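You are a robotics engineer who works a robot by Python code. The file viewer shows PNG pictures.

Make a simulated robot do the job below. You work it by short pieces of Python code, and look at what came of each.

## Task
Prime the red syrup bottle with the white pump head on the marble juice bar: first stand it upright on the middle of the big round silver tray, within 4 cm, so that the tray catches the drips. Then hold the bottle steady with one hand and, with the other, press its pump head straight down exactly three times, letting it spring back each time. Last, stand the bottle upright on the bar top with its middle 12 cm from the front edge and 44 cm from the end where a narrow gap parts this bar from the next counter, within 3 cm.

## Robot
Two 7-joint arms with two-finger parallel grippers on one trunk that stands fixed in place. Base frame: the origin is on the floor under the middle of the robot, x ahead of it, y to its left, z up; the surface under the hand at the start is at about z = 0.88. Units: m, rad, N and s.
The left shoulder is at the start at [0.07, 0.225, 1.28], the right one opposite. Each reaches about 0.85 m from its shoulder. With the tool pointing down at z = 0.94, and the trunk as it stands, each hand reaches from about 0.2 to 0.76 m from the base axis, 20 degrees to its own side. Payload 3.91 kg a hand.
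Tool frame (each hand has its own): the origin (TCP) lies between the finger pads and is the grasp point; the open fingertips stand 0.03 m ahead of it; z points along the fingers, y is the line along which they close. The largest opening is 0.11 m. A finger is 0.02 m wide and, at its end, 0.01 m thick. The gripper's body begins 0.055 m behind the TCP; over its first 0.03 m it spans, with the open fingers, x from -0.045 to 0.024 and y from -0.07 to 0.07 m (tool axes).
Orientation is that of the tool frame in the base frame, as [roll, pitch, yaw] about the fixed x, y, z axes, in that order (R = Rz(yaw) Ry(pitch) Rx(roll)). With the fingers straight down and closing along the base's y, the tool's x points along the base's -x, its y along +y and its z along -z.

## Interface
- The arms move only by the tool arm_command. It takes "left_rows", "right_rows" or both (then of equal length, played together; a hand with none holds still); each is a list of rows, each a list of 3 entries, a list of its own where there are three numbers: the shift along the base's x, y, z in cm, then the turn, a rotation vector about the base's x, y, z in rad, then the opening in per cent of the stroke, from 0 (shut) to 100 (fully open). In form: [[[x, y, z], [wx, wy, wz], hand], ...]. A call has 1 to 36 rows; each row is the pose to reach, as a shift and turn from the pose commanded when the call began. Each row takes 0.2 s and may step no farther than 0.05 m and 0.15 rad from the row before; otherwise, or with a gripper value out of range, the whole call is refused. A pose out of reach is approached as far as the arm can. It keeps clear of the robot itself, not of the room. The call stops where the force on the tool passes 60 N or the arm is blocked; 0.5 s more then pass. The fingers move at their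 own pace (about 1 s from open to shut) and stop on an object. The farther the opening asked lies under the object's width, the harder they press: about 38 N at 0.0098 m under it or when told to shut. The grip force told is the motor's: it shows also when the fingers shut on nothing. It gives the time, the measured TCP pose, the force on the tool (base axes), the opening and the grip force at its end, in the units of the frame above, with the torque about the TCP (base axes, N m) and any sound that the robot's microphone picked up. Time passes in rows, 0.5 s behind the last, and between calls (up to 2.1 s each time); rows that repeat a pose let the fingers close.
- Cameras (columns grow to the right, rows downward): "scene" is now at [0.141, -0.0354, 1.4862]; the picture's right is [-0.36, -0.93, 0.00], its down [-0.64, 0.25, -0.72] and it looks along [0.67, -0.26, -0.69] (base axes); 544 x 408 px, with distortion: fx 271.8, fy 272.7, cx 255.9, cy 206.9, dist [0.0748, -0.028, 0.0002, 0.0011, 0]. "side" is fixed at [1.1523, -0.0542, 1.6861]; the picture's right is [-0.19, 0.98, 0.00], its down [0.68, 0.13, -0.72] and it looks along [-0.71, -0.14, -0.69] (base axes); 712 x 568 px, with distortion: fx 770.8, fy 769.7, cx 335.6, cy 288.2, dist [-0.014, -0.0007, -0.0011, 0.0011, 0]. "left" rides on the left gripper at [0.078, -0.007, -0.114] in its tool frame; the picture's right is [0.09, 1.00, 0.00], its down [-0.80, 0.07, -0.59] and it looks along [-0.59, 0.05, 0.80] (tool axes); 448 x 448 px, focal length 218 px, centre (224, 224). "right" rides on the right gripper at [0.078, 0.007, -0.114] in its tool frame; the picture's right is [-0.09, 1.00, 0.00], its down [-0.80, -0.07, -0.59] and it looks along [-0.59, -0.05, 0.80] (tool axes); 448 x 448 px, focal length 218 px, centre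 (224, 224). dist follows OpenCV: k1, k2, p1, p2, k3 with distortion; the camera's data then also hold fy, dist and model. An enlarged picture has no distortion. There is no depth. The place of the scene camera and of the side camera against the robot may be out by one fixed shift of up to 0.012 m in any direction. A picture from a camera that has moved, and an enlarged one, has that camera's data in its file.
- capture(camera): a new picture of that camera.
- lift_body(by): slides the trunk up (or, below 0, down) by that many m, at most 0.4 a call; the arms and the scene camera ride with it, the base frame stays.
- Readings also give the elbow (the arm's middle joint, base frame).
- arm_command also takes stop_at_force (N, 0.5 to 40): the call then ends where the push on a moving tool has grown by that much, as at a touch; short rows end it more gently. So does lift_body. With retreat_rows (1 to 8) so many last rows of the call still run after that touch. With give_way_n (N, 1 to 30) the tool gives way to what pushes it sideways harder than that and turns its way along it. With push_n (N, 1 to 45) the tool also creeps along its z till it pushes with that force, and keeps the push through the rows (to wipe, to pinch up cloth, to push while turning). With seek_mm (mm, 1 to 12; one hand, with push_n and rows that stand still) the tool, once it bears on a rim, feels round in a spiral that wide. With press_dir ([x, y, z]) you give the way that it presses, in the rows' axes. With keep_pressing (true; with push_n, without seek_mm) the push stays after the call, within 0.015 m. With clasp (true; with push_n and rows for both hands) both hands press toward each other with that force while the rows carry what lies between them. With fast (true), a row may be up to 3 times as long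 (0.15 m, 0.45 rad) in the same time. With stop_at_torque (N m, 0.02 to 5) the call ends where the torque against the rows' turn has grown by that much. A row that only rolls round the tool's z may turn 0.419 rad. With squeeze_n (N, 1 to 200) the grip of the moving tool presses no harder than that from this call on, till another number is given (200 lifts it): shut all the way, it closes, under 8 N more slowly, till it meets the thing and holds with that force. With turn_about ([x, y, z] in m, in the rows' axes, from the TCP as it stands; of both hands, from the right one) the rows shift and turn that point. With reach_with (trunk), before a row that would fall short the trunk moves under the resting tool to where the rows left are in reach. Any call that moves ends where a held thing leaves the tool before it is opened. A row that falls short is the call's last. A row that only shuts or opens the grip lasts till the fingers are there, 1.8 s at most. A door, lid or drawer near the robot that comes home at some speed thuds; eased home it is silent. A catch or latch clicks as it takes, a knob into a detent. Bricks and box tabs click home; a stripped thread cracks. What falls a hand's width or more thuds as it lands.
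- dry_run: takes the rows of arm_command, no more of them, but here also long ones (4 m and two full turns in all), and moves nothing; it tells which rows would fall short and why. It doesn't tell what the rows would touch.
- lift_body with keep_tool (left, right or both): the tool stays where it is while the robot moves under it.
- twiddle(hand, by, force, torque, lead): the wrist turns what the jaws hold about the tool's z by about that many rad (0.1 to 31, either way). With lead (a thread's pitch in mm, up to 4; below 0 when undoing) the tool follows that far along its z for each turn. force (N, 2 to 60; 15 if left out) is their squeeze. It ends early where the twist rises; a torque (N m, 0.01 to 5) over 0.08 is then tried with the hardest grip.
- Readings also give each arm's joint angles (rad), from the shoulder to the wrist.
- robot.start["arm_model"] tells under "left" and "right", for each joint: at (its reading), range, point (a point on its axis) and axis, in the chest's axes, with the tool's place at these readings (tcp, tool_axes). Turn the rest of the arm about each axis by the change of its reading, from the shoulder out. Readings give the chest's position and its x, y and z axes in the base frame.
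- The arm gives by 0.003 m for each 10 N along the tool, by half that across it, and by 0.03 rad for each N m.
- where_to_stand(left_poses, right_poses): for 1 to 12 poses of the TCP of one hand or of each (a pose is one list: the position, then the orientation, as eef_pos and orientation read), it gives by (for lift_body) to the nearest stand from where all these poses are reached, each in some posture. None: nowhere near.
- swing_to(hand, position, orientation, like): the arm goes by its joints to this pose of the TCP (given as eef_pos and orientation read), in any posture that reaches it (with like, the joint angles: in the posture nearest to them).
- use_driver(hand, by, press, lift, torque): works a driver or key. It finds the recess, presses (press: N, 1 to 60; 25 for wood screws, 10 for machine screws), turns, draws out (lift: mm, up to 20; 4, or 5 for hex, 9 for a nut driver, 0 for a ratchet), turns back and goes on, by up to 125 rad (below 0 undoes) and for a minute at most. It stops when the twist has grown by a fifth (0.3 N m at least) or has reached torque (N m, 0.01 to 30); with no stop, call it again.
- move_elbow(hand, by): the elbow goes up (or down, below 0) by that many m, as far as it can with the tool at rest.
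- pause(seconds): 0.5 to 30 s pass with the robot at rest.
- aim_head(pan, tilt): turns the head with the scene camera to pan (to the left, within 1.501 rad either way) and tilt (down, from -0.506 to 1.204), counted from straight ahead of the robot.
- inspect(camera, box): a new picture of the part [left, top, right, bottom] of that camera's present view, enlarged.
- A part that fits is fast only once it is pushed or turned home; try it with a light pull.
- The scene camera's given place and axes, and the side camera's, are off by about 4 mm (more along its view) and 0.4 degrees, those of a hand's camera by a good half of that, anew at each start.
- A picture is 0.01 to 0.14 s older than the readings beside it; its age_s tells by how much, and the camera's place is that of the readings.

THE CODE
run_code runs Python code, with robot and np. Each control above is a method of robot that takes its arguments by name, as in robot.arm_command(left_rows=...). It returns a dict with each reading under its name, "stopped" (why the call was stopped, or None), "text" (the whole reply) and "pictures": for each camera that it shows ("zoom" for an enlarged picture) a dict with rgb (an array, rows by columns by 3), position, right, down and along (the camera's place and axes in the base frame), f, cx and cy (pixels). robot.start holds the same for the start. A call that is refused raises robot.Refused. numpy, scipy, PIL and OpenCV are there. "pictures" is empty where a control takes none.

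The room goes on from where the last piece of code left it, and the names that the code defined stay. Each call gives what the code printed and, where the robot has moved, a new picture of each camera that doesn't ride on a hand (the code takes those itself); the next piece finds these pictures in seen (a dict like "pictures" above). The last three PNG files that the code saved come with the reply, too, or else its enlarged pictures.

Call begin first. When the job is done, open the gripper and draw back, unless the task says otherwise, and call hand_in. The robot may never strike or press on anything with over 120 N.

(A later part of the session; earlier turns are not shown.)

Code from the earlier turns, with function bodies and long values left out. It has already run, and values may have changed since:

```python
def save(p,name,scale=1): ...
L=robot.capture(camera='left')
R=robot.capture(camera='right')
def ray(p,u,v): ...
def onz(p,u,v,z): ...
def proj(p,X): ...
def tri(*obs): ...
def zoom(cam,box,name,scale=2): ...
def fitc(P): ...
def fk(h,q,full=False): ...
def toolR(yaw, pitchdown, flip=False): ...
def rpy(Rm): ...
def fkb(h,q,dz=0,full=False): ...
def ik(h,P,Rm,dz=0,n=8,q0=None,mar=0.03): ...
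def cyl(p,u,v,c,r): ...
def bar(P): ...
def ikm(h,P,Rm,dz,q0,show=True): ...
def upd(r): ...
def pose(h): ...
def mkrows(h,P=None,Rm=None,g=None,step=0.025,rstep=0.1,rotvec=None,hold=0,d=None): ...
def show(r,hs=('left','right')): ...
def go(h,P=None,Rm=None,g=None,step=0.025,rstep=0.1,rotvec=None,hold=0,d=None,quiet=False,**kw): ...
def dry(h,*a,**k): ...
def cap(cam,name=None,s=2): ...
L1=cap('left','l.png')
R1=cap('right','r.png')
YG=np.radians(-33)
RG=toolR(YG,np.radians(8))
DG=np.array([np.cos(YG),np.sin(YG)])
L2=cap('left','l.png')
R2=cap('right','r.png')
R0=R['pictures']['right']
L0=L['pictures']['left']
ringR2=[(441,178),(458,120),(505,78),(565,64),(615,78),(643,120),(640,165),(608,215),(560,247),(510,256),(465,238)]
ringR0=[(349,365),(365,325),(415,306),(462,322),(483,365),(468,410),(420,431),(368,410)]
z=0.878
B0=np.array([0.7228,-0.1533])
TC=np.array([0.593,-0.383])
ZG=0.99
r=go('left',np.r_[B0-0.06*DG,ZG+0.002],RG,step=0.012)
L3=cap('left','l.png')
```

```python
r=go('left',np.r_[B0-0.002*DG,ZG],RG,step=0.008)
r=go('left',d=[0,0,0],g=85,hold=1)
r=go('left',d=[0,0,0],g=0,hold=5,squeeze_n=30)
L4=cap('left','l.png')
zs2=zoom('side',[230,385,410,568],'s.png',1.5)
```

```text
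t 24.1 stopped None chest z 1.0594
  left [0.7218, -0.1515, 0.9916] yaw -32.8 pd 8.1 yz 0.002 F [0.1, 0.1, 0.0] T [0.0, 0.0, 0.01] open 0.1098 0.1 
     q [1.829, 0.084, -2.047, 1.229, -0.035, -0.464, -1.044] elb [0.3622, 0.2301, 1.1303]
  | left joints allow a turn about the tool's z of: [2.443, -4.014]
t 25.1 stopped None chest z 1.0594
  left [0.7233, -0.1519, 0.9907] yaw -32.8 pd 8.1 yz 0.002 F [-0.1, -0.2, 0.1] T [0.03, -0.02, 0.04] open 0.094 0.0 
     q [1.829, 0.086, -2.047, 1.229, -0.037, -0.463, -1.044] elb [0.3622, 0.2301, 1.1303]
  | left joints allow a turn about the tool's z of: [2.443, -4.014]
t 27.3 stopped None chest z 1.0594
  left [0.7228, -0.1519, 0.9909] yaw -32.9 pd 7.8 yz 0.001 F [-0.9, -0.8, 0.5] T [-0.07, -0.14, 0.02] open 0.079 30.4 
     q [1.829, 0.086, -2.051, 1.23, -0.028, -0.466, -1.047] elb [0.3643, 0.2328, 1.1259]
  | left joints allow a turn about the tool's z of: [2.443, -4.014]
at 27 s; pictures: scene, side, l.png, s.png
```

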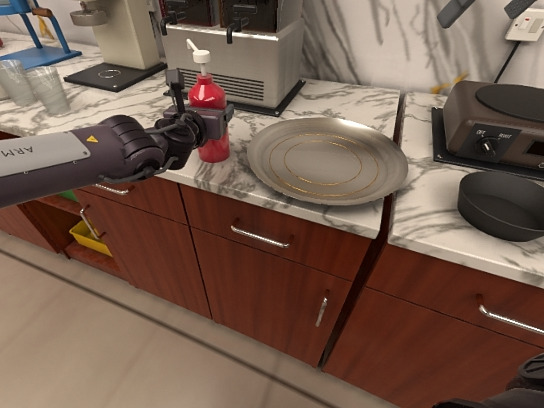

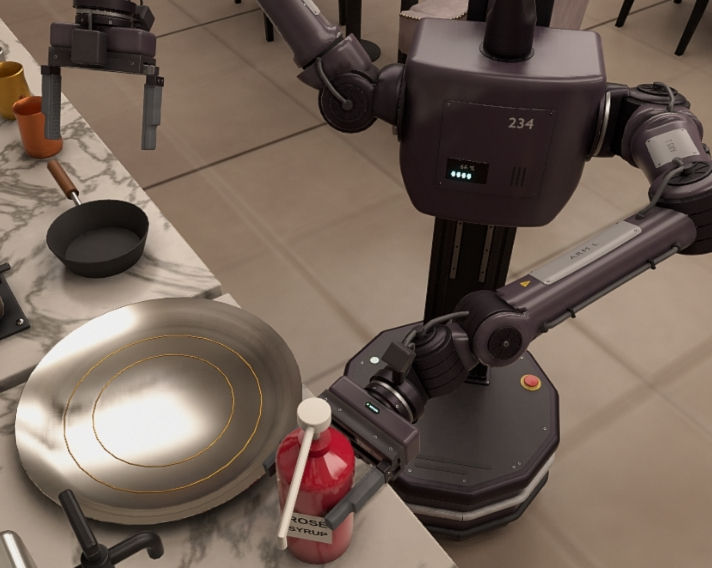

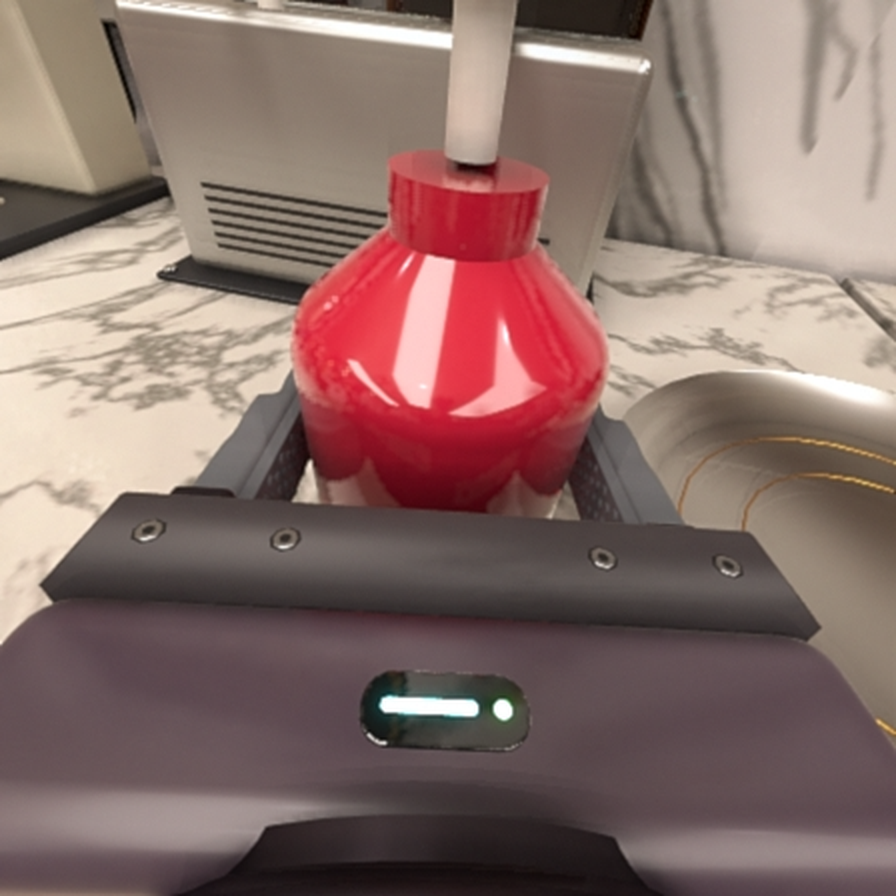

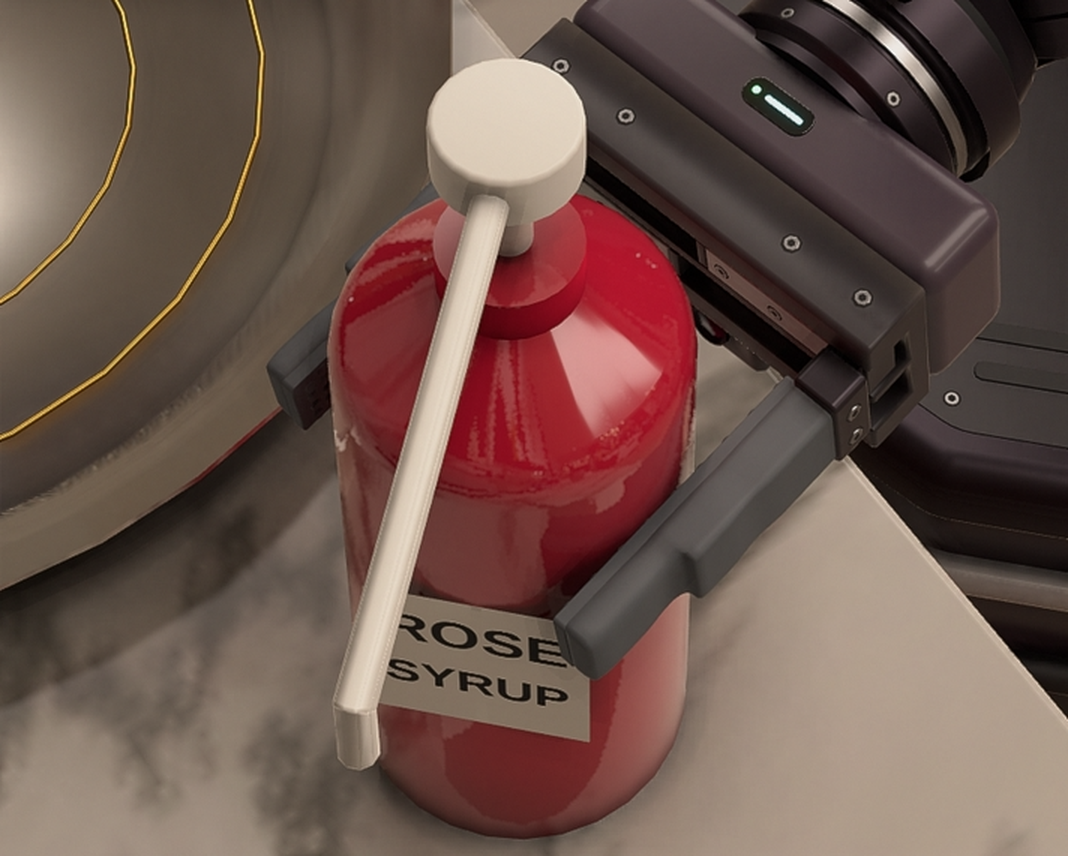

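```python
r=go('left',d=[0,0,0.06],step=0.008,hold=2)
L5=cap('left','l.png',1)
RT=toolR(np.radians(-60),np.radians(8))
for off in (0,0.005,0.01):
    P=TC+off*np.array([-0.5,0.866])
    rows=mkrows('left',np.r_[P,1.05],RT,step=0.015)
    last=rows[-1]
    rows+=[[[last[0][0],last[0][1],last[0][2]-k],last[1],0] for k in (2,4,6)]
    print(off,robot.dry_run(left_rows=rows)['text'])
```

```text
t 30.1 stopped None chest z 1.0587
  left [0.7232, -0.1524, 1.0498] yaw -32.9 pd 8.1 yz 0.001 F [0.4, 0.0, -11.1] T [0.02, 0.03, 0.0] open 0.079 29.8 
     q [1.927, 0.101, -1.979, 1.239, -0.155, -0.414, -0.997] elb [0.354, 0.2365, 1.1568]
  | left joints allow a turn about the tool's z of: [2.618, -4.014]
0 every row is in reach
0.005 every row is in reach
0.01 every row is in reach
at 30 s; pictures: scene, side, l.png
```

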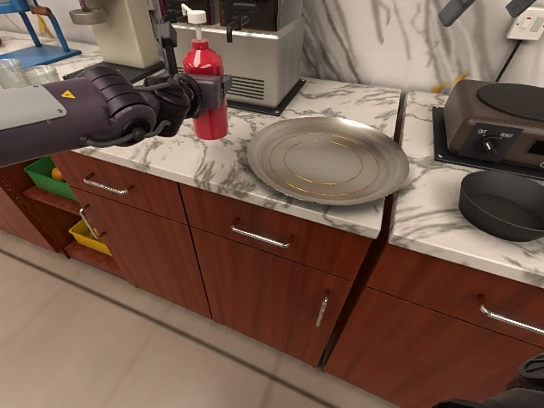

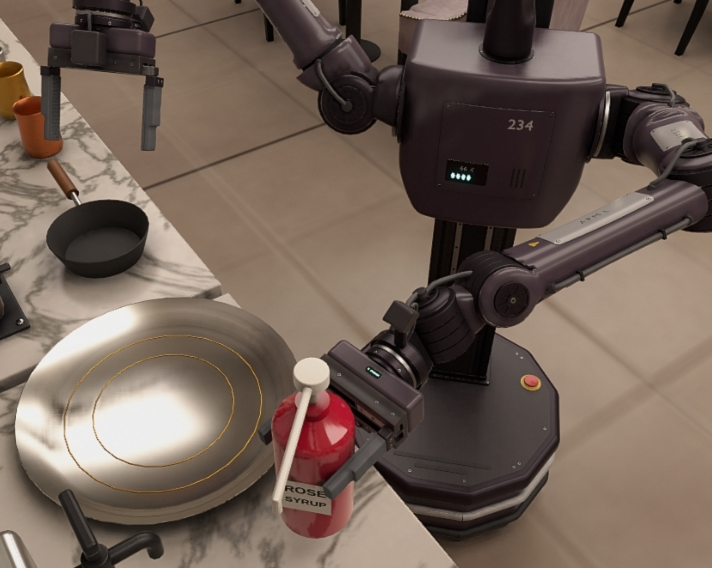

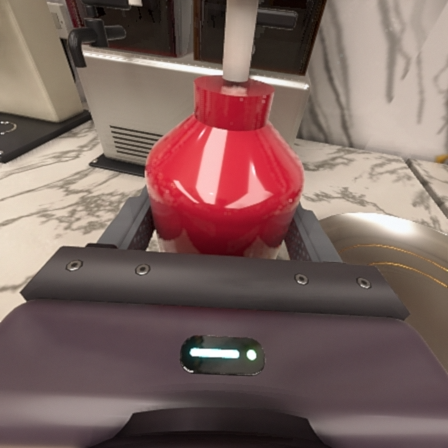

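```python
PT=TC+0.005*np.array([-0.5,0.866])
r=go('left',np.r_[PT,1.05],RT,step=0.012,hold=2)
L6=cap('left','l.png',1);R3=cap('right','r.png')
```

```text
t 35.1 stopped None chest z 1.0589
  left [0.5901, -0.3786, 1.0514] yaw -59.8 pd 7.9 yz 0.007 F [-0.3, 0.5, -10.6] T [0.03, 0.04, 0.01] open 0.079 30.1 
     q [1.866, -0.335, -1.913, 0.935, -0.031, -0.133, -1.052] elb [0.3378, 0.1084, 1.1334]
  | left joints allow a turn about the tool's z of: [0.0, -1.92]
at 35 s; pictures: scene, side, l.png, r.png
```

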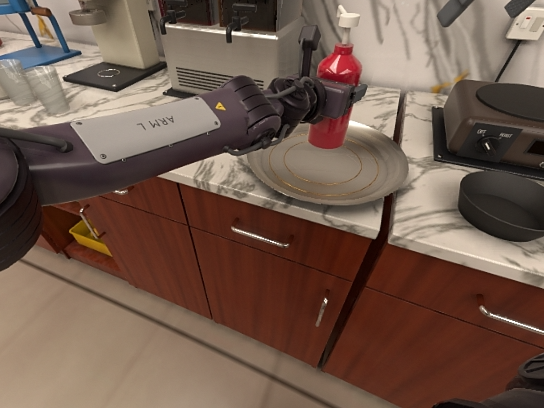

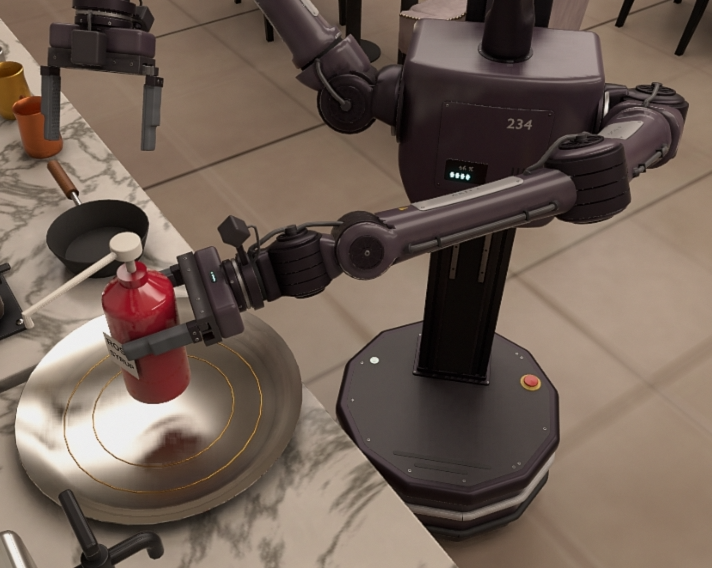

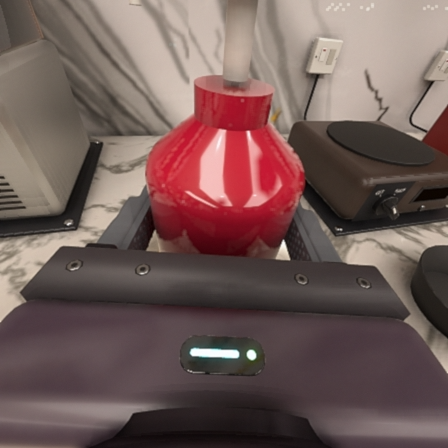

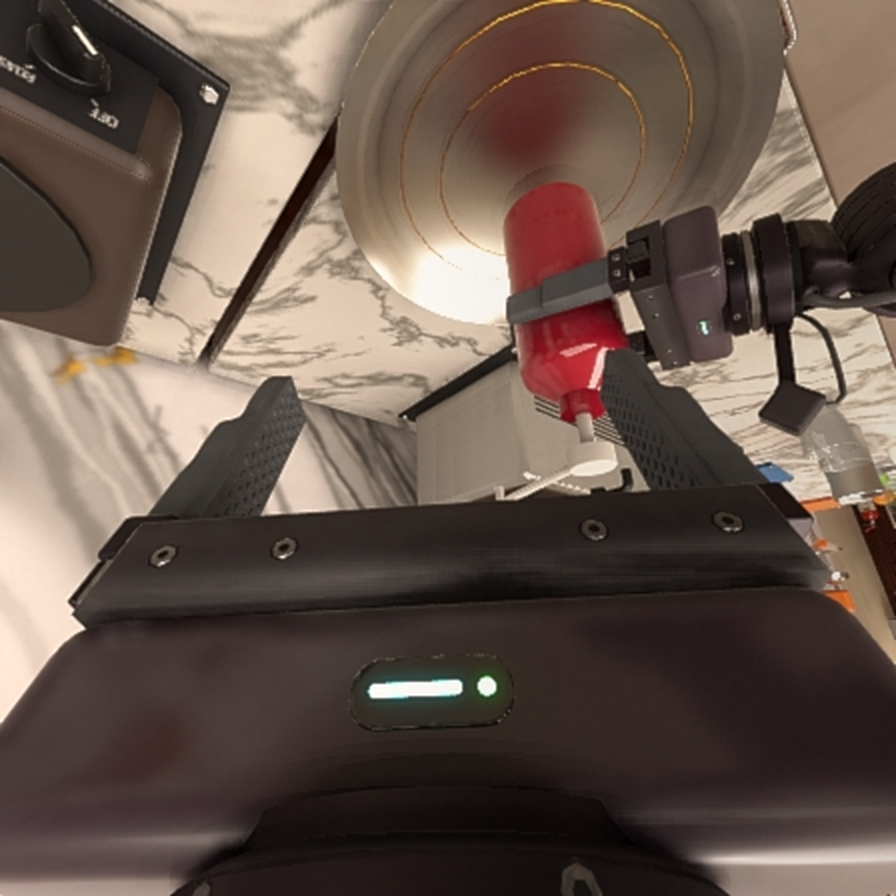

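```python
r=go('left',d=[0,0,-0.043],step=0.008,hold=2)
r=go('left',d=[0,0,-0.02],step=0.001,stop_at_force=6)
r=upd(robot.pause(seconds=0.7));show(r,('left',))
```

```text
t 36.9 stopped None chest z 1.0589
  left [0.5895, -0.3798, 1.0077] yaw -59.9 pd 7.9 yz 0.007 F [0.0, 0.6, -11.9] T [0.02, 0.0, -0.03] open 0.079 30.1 
     q [1.784, -0.342, -1.963, 0.937, 0.035, -0.171, -1.094] elb [0.3398, 0.106, 1.1104]
  | left joints allow a turn about the tool's z of: [0.0, -1.92]
t 40.5 stopped stopped in row 16 (left hand): the force on the tool changed by as much as was asked; the commanded pose now lies on the row's line, as far along as the tool got chest z 1.0582
  left [0.5895, -0.379, 0.9944] yaw -59.8 pd 7.9 yz 0.004 F [-0.7, 0.2, -6.3] T [0.05, -0.1, 0.03] open 0.079 30.4 
     q [1.761, -0.347, -1.977, 0.929, 0.052, -0.175, -1.108] elb [0.3427, 0.1055, 1.1035]
  | left joints allow a turn about the tool's z of: [0.0, -1.92]
  | stopped in row 16 (left hand): the force on the tool changed by as much as was asked; the commanded pose now lies on the row's line, as far along as the tool got
t 41.2 stopped None chest z 1.0583
  left [0.5898, -0.3785, 0.9945] yaw -59.9 pd 7.8 yz 0.006 F [-1.2, -1.1, -6.5] T [0.01, -0.01, 0.01] open 0.079 30.3 
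     q [1.759, -0.344, -1.977, 0.93, 0.056, -0.175, -1.108] elb [0.3437, 0.1061, 1.1034]
at 41 s; pictures: scene, side
```

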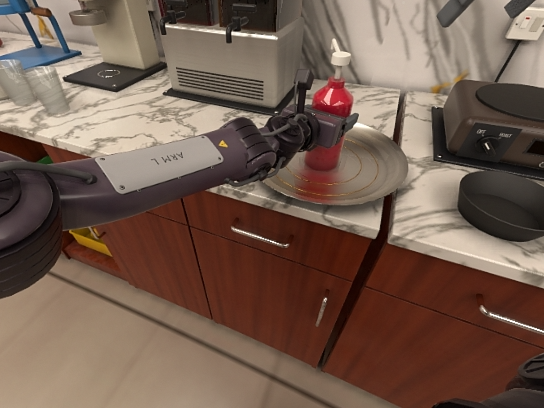

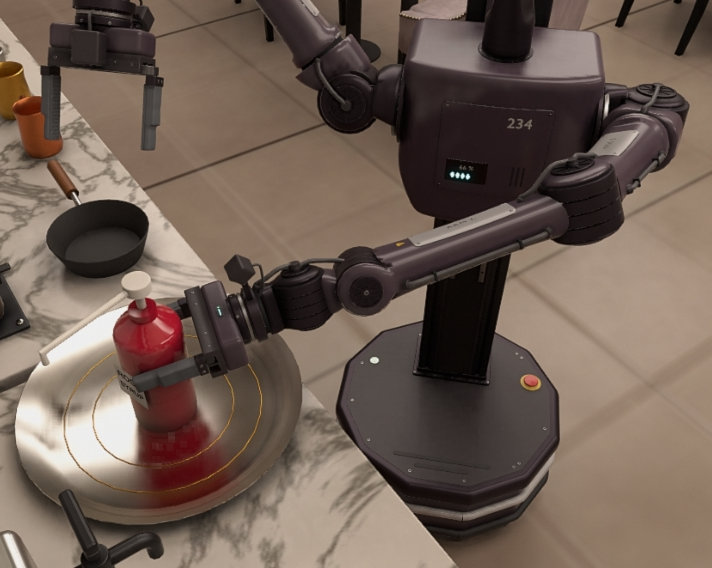

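```python
r=go('left',d=[0,0,-0.0012],hold=3)
r=go('left',d=[0,0,0],g=85,hold=1)
r=go('left',d=[0,0,0],g=100,hold=1)
r=upd(robot.pause(seconds=2));show(r,('left',))
R4=cap('right','r.png');L7=cap('left')
zs3=zoom('side',[10,250,290,500],'s.png',1.5)
zc3=zoom('scene',[270,30,420,190],'c.png',2)
```

```text
t 42.1 stopped None chest z 1.0583
  left [0.5894, -0.3786, 0.9944] yaw -60.0 pd 7.7 yz 0.002 F [0.2, -1.8, -4.9] T [0.05, -0.12, -0.01] open 0.079 30.2 
     q [1.761, -0.344, -1.979, 0.932, 0.056, -0.178, -1.11] elb [0.3437, 0.1061, 1.1034]
  | left joints allow a turn about the tool's z of: [0.0, -1.92]
t 44.0 stopped None chest z 1.0592
  left [0.5889, -0.3781, 0.9943] yaw -60.1 pd 7.7 yz 0.002 F [0.3, -0.2, 0.4] T [0.01, -0.04, -0.02] open 0.0931 0.1 
     q [1.758, -0.347, -1.981, 0.927, 0.058, -0.175, -1.114] elb [0.3418, 0.1045, 1.0994]
  | left joints allow a turn about the tool's z of: [0.0, -1.92]
t 45.0 stopped None chest z 1.0592
  left [0.5894, -0.378, 0.9948] yaw -59.9 pd 7.8 yz 0.002 F [-0.7, 0.0, -0.6] T [0.0, 0.05, 0.0] open 0.1097 0.1 
     q [1.758, -0.347, -1.979, 0.925, 0.056, -0.173, -1.112] elb [0.3409, 0.1071, 1.1041]
  | left joints allow a turn about the tool's z of: [0.0, -1.92]
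t 47.0 stopped None chest z 1.0592
  left [0.5905, -0.3784, 0.9949] yaw -59.9 pd 7.8 yz 0.002 F [0.1, -0.2, 0.0] T [-0.04, -0.04, -0.04] open 0.1097 0.1 
     q [1.758, -0.347, -1.979, 0.925, 0.056, -0.173, -1.112] elb [0.3409, 0.1071, 1.1041]
at 47 s; pictures: scene, side, r.png, s.png, c.png
```

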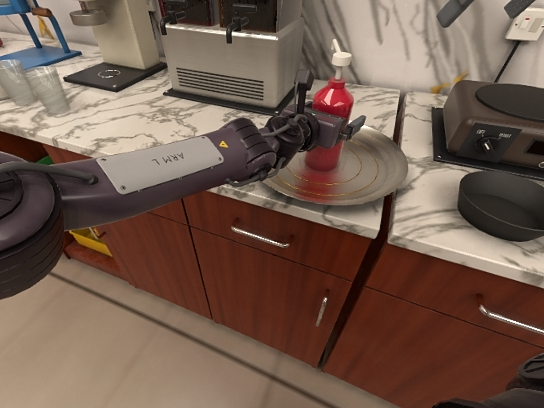

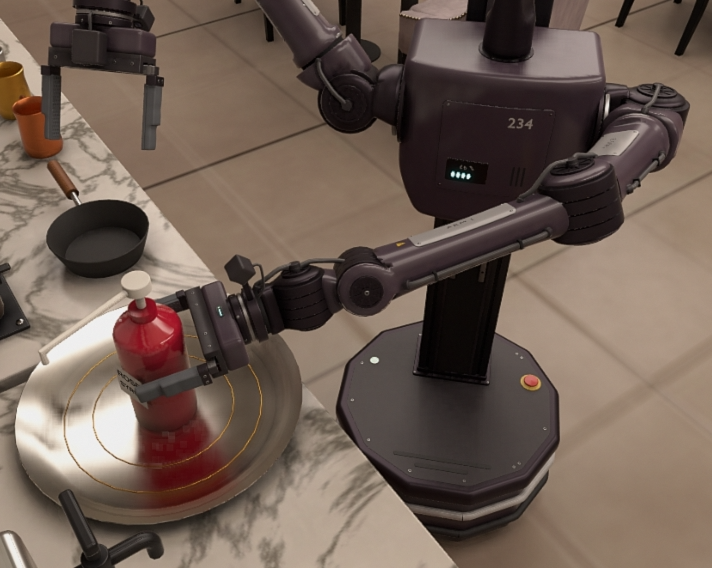

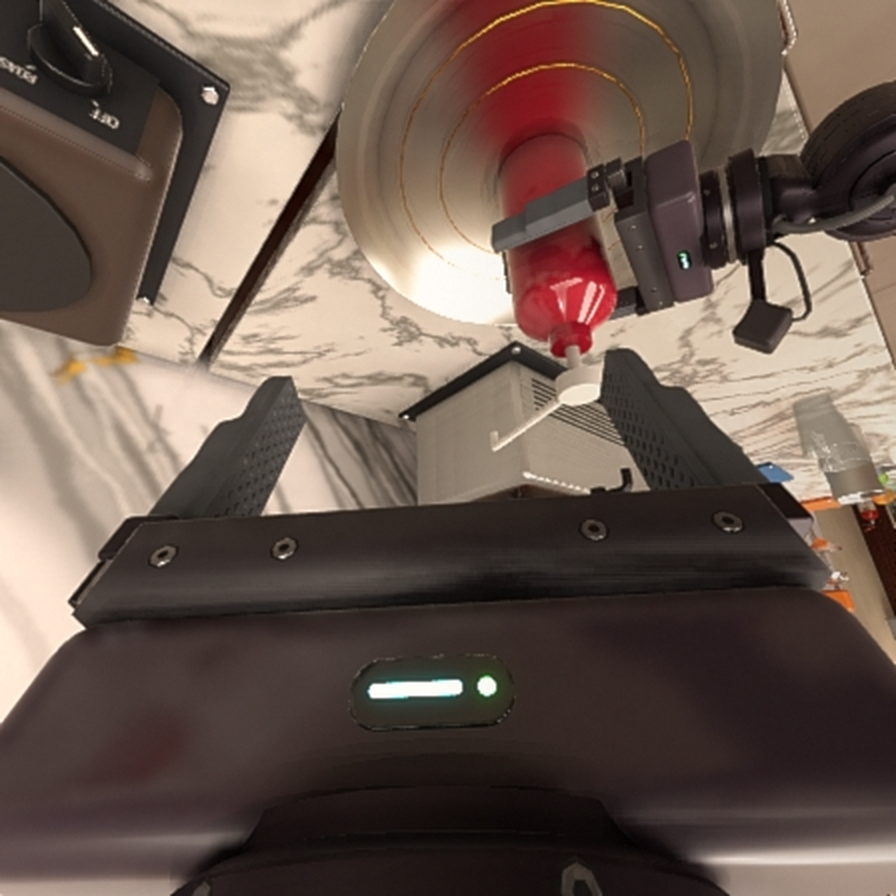

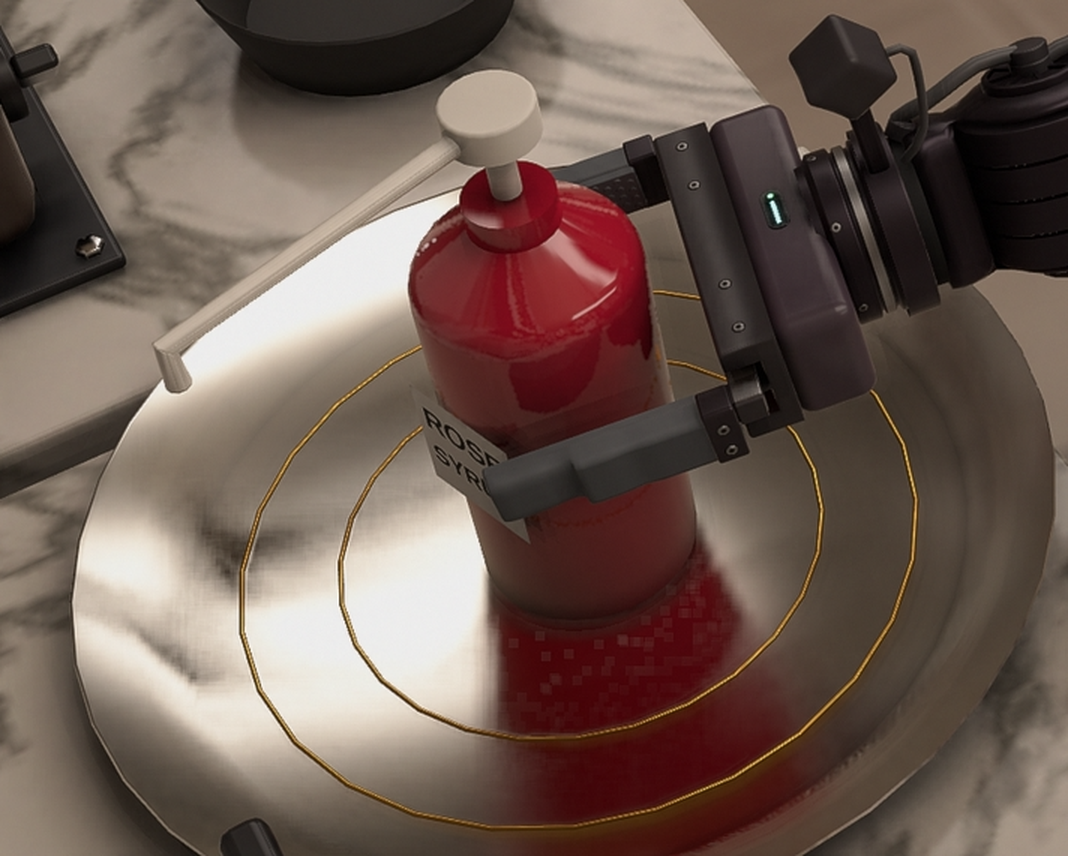

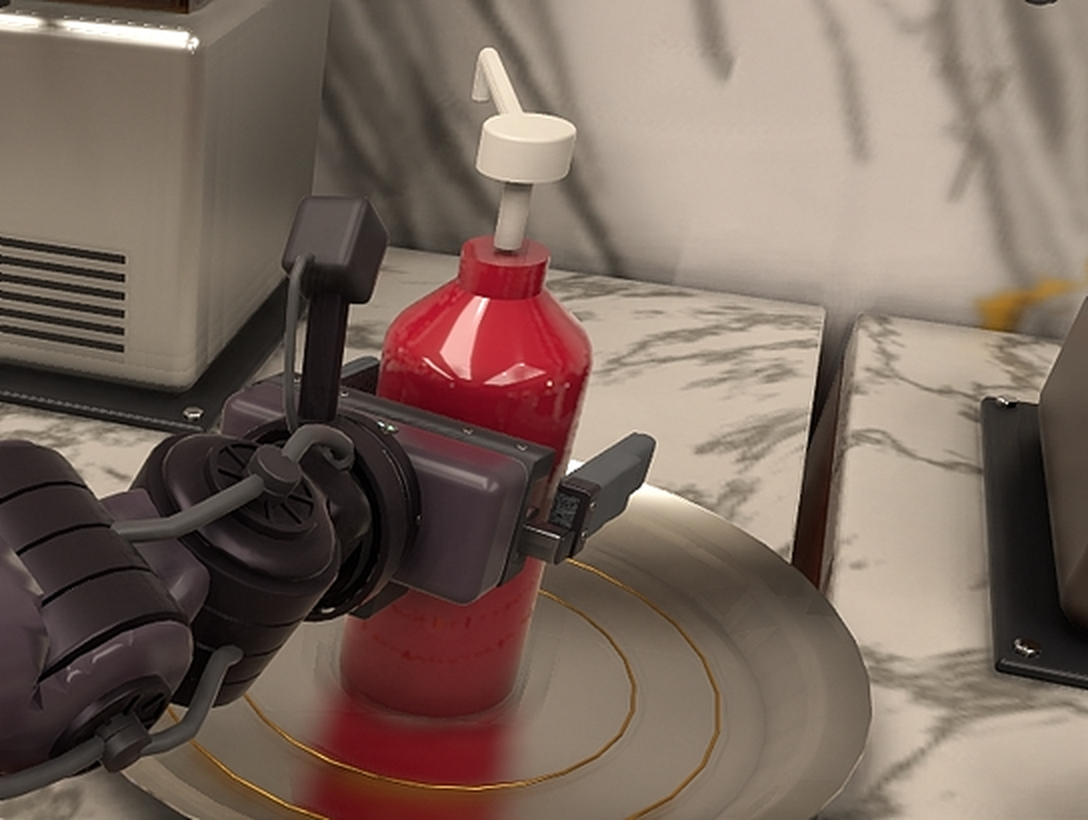

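```python
h=tri((zs3,488/1.5,104/1.5),(zc3,529/2,127/2));print('head (fixed cams)',h,'off centre',h[0][:2]-[0.593,-0.386])
s=tri((zs3,178/1.5,385/1.5),(zc3,480/2,98/2));print('spout tip',s,np.linalg.norm(s[0][:2]-[0.593,-0.386]))
print('head R cam',onz(R4,579/2,394/2,1.105), tri((zs3,488/1.5,104/1.5),(R4,579/2,394/2)))
print('gap', cyl(zc3,522/2,183/2,h[0][:2],0.0158), cyl(zc3,503/2,262/2,h[0][:2],0.016))
r=go('left',d=[0,0,0],g=85,hold=1,quiet=True)
r=go('left',d=[0,0,0],g=0,hold=5,squeeze_n=30)
r=go('right',d=[0,0,0],g=0,hold=3,squeeze_n=20)
H=np.array([0.590,-0.379,1.105])
for yaw in (-15,0):
  for pd in (55,60,65,70):
    Rm=toolR(np.radians(yaw),np.radians(pd),True)
    rows=mkrows('right',H-0.03*Rm[:,2]+[0,0,0.06],Rm)
    last=rows[-1];rows+=[[[last[0][0],last[0][1],last[0][2]-k],last[1],0] for k in (3,6,9)]
    print(yaw,pd,robot.dry_run(right_rows=rows)['text'])
```

```text
head (fixed cams) (array([ 0.5941, -0.3816,  1.1158]), [0.001, 0.001]) off centre [0.0011 0.0044]
spout tip (array([ 0.7056, -0.4387,  1.0932]), [0.0016, 0.0016]) 0.12435855712858324
head R cam [ 0.5966 -0.3788  1.105 ] (array([ 0.5875, -0.3835,  1.1105]), [0.0022, 0.0022])
gap [ 0.5812 -0.3725  1.1016] [ 0.5818 -0.3714  1.0749]
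t 50.2 stopped None chest z 1.0592
  left [0.5895, -0.3788, 0.9939] yaw -59.8 pd 8.2 yz 0.002 F [-0.8, -0.5, -0.9] T [-0.01, -0.05, -0.01] open 0.0791 29.0 
     q [1.761, -0.347, -1.977, 0.927, 0.047, -0.169, -1.11] elb [0.3423, 0.1068, 1.1034]
  | left joints allow a turn about the tool's z of: [0.0, -1.92]
t 55.6 stopped None chest z 1.0592
  right [0.4271, -0.4695, 1.2011] yaw 0.6 pd 58.0 yz 0.006 F [0.6, 0.7, 0.6] T [0.0, 0.01, 0.01] open 0.0001 28.5 
     q [0.304, 2.433, 0.091, 1.564, -1.283, 0.827, 1.852] elb [0.0215, -0.4191, 1.281]
  | right joints allow a turn about the tool's z of: [1.222, -4.887]
-15 55 every row is in reach
-15 60 every row is in reach
-15 65 right hand would fall short: row 7, 8, 9 (row 7: joint 2, 5 at its end (1 is at the shoulder); short by 0.012 m and 0.017 rad; another posture of the arm reaches the last pose; with reach_with the robot looks for a place from which the rows are in reach)
-15 70 right hand would fall short: row 6, 7, 8, 9, 10 (row 6: joint 2, 5 at its end (1 is at the shoulder); short by 0.02 m and 0.035 rad; another posture of the arm reaches the last pose; with reach_with the robot looks for a place from which the rows are in reach)
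0 55 every row is in reach
0 60 every row is in reach
0 65 right hand would fall short: row 8 (row 8: joint 2, 5 at its end (1 is at the shoulder); short by 0.021 m and 0.017 rad; another posture of the arm reaches the last pose; with reach_with the robot looks for a place from which the rows are in reach)
0 70 right hand would fall short: row 6, 7, 8, 9 (row 6: joint 2, 5 at its end (1 is at the shoulder); short by 0.012 m and 0.017 rad; another posture of the arm reaches the last pose; with reach_with the robot looks for a place from which the rows are in reach)
at 56 s; pictures: scene, side
```

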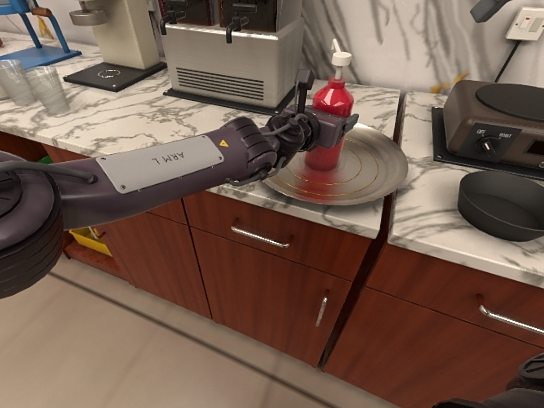

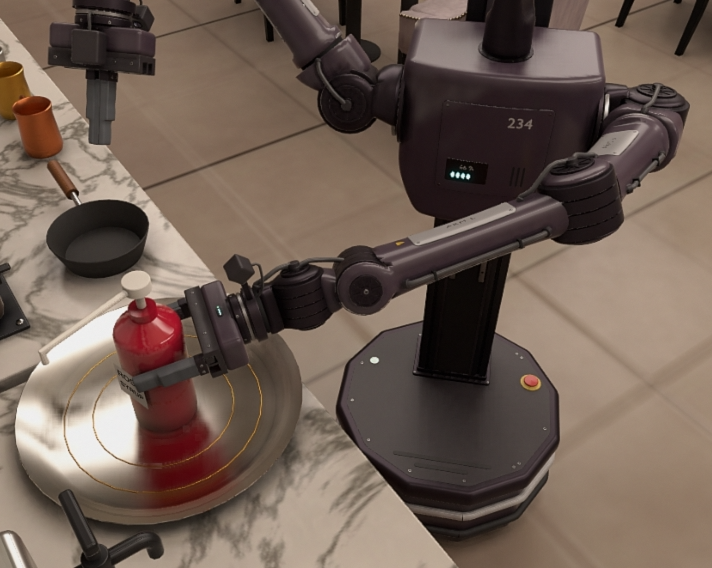

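```python
H=np.array([0.591,-0.379,1.106])
RP=toolR(0,np.radians(58),True)
edge=0.03*RP[:,2]+0.009*RP[:,0];print(edge)
PP=H-edge
r=go('right',PP+[0,0,0.05],RP,step=0.015)
r=go('right',PP+[0,0,0.015],RP,step=0.007,hold=2)
R5=cap('right','r.png')
zs4=zoom('side',[60,200,220,340],'s.png',1.5)
zc4=zoom('scene',[295,10,395,110],'c.png',2)
```

```text
[ 0.0083  0.     -0.0302]
t 58.7 stopped None chest z 1.0591
  right [0.5838, -0.3802, 1.1861] yaw -0.5 pd 58.0 yz -0.006 F [0.1, 0.1, 0.1] T [0.01, 0.0, -0.02] open 0.0001 29.5 
     q [-0.295, 2.55, 0.529, 1.264, -1.189, 0.714, 2.068] elb [0.1595, -0.3824, 1.2955]
  | right joints allow a turn about the tool's z of: [1.047, -5.061]
t 60.4 stopped None chest z 1.0591
  right [0.583, -0.378, 1.1506] yaw 0.2 pd 57.7 yz 0.002 F [-0.8, -0.5, -0.2] T [-0.02, 0.0, -0.02] open 0.0001 28.3 
     q [-0.291, 2.461, 0.546, 1.393, -1.15, 0.616, 2.133] elb [0.1546, -0.4051, 1.2825]
  | right joints allow a turn about the tool's z of: [1.047, -5.236]
at 60 s; pictures: scene, side, r.png, s.png, c.png
```

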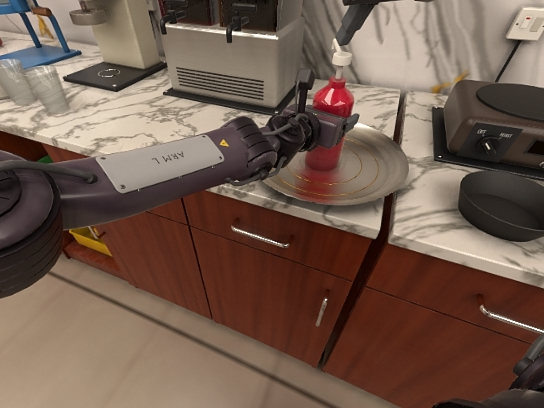

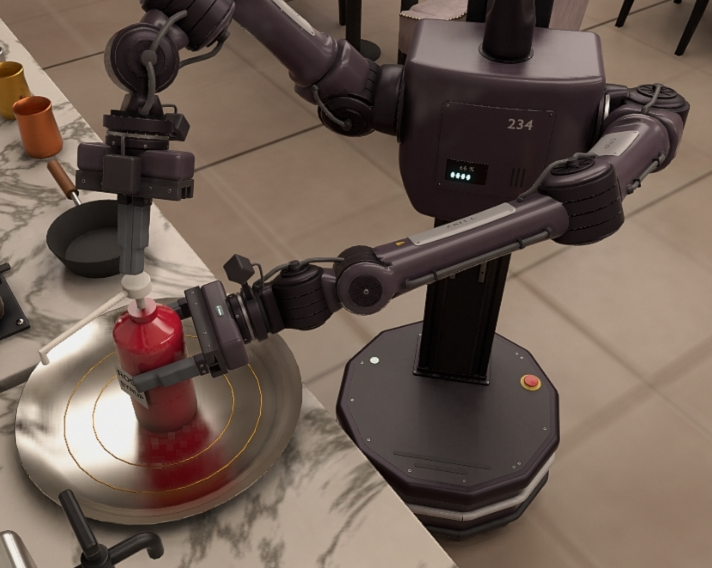

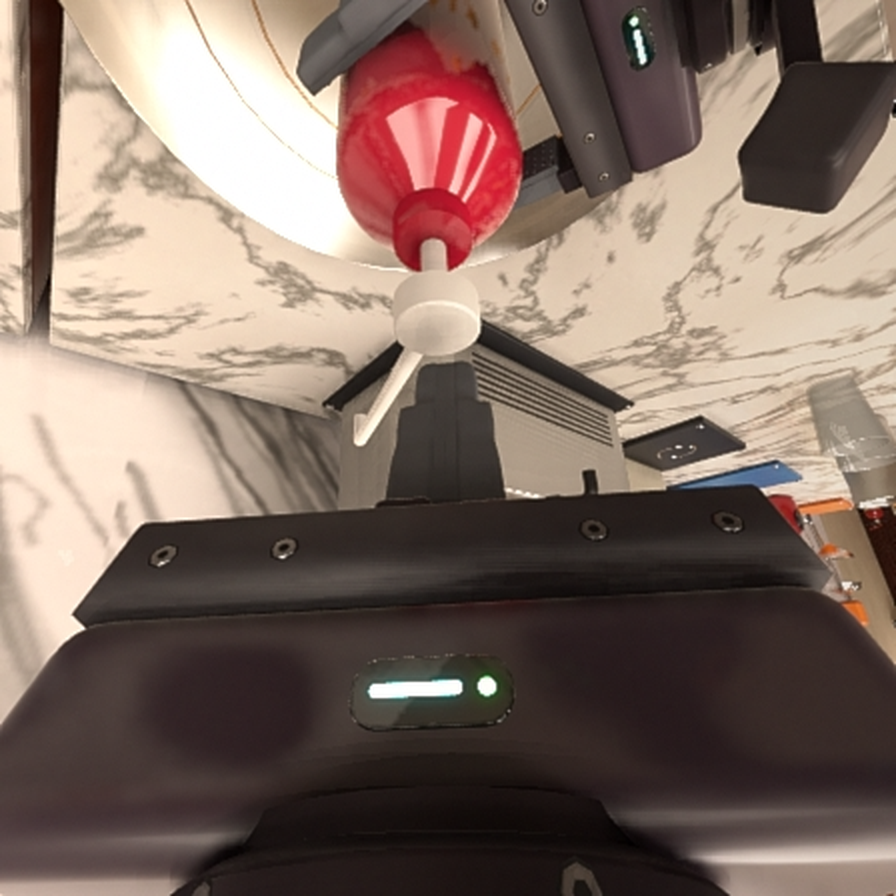

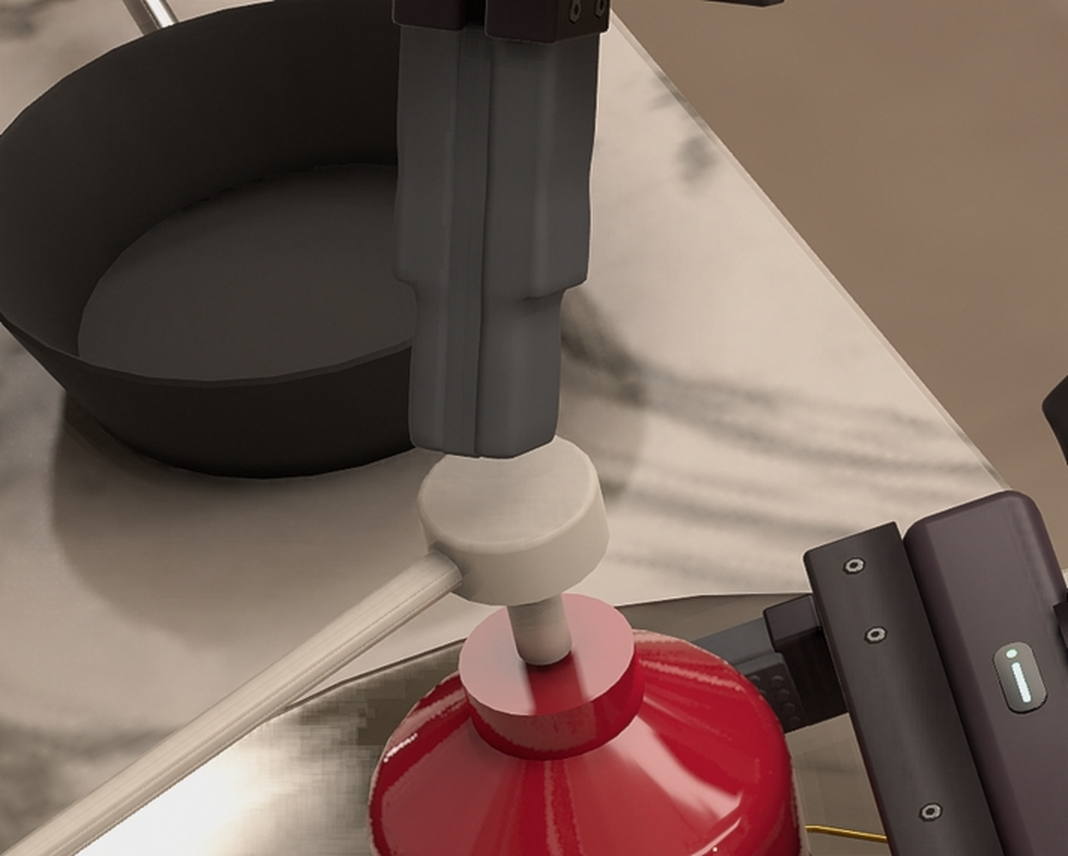

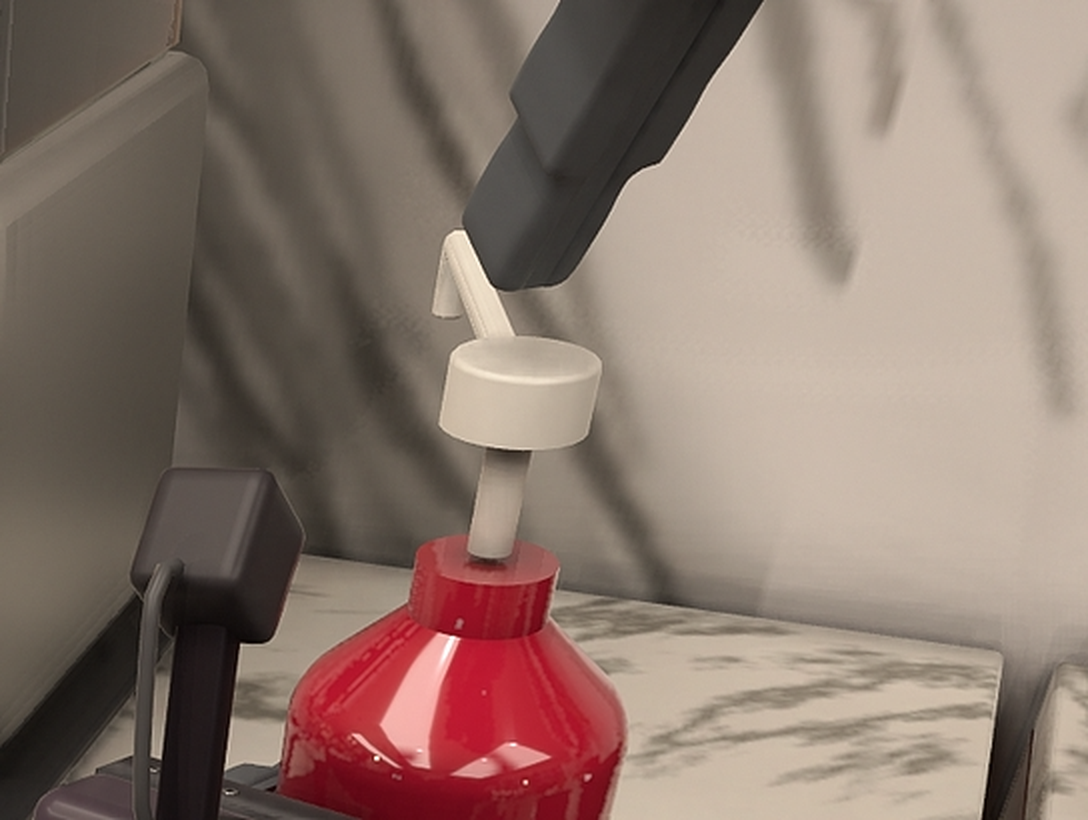

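```python
hh=tri((zc4,526/2,358/2),(zs4,508/1.5,490/1.5));print('head',hh)
print('head with R',tri((zc4,526/2,358/2),(R5,437/2,328/2)),tri((zs4,508/1.5,490/1.5),(R5,437/2,328/2)))
print('edge with R',tri((zc4,532/2,288/2),(R5,444/2,363/2)))
print('head on z',onz(R5,437/2,328/2,1.106))
p,Rm=pose('right');e=p+0.03*Rm[:,2]+0.009*Rm[:,0];print('edge by arm',e,proj(R5,e)*2,proj(zc4,e+[0.003,-0.002,0.009])*2,proj(zs4,e+[0.003,-0.002,0.009])*1.5)
print('edge above head in scene',proj(zc4,hh[0]+[0,0,0.014])*2,'side',proj(zs4,hh[0]+[0,0,0.014])*1.5)
```

```text
head (array([ 0.5941, -0.3818,  1.116 ]), [0.0012, 0.0012])
head with R (array([ 0.5862, -0.3778,  1.1147]), [0.0036, 0.0036]) (array([ 0.5883, -0.3826,  1.1107]), [0.0032, 0.0032])
edge with R (array([ 0.5878, -0.3765,  1.1278]), [0.0032, 0.0032])
head on z [ 0.5925 -0.3799  1.106 ]
edge by arm [ 0.5914 -0.3779  1.1204] [443.7814 359.1463] [536.2841 284.3896] [508.5257 441.6431]
edge above head in scene [545.286  280.7261] side [498.2623 436.827 ]
at 60 s; pictures: none, as the robot has not moved
```

```python
r=go('right',d=[0,-0.0012,-0.010],step=0.005,hold=2)
log=[];cmd=0
zprev=pose('right')[0][2];Fprev=r['right_force'][2];Z0=zprev
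for i in range(10):
    r=go('right',d=[0,0,-0.004],step=0.002,hold=2,quiet=True);cmd+=0.004
    z=r['right_eef_pos'][2];F=r['right_force']
    print(round(cmd,3),r['right_eef_pos'],F,r['right_torque'],'L',r['left_force'],r['stopped'],[l for l in r['text'].split('\n') if 'sound' in l or 'hear' in l])
    log.append((cmd,z,F[2]))
    if r['stopped'] or F[2]>36 or (i>=4 and F[2]-Fprev>6.5) or np.hypot(F[0],F[1])>12: break
    zprev=z;Fprev=F[2]
zc5=zoom('scene',[295,10,395,110],'c.png',2);R6=cap('right','r.png')
```

```text
t 61.5 stopped None chest z 1.0591
  right [0.5817, -0.3785, 1.1412] yaw 0.2 pd 57.7 yz 0.002 F [-0.9, -0.1, -0.9] T [0.03, 0.01, -0.01] open 0.0001 29.3 
     q [-0.29, 2.436, 0.545, 1.424, -1.14, 0.59, 2.143] elb [0.1539, -0.4132, 1.2793]
  | right joints allow a turn about the tool's z of: [0.873, -5.236]
0.004 [0.5819, -0.3797, 1.1388] [0.2, 0.0, 1.5] [0.02, -0.04, 0.01] L [-0.7, -1.6, -0.3] None []
0.008 [0.5808, -0.38, 1.135] [0.2, 0.1, 4.3] [-0.01, 0.03, 0.0] L [0.4, 0.0, -0.5] None []
0.012 [0.5823, -0.3794, 1.1335] [-3.4, -0.1, 5.8] [0.03, 0.03, 0.0] L [1.4, -0.5, 0.6] None []
0.016 [0.5805, -0.3798, 1.1291] [0.3, -1.5, 7.9] [-0.06, -0.09, -0.02] L [0.5, 0.4, -0.8] None []
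0.02 [0.5817, -0.3792, 1.126] [-0.6, -1.9, 10.5] [-0.05, -0.06, -0.02] L [1.9, 0.1, 0.1] None []
0.024 [0.5816, -0.3787, 1.1258] [-2.9, -1.9, 15.5] [-0.04, -0.07, -0.02] L [2.3, -0.5, 0.2] None []
0.028 [0.5812, -0.3784, 1.1257] [-1.4, -3.5, 21.8] [-0.07, -0.14, 0.0] L [2.4, 0.4, 0.8] None []
0.032 [0.5811, -0.3783, 1.1255] [-1.2, -2.4, 26.8] [-0.09, -0.19, 0.0] L [4.4, -1.1, -0.1] None []
0.036 [0.5801, -0.378, 1.1254] [-2.0, -5.4, 33.6] [-0.13, -0.24, -0.05] L [5.0, -0.6, -1.2] None []
at 71 s; pictures: scene, side, c.png, r.png
```

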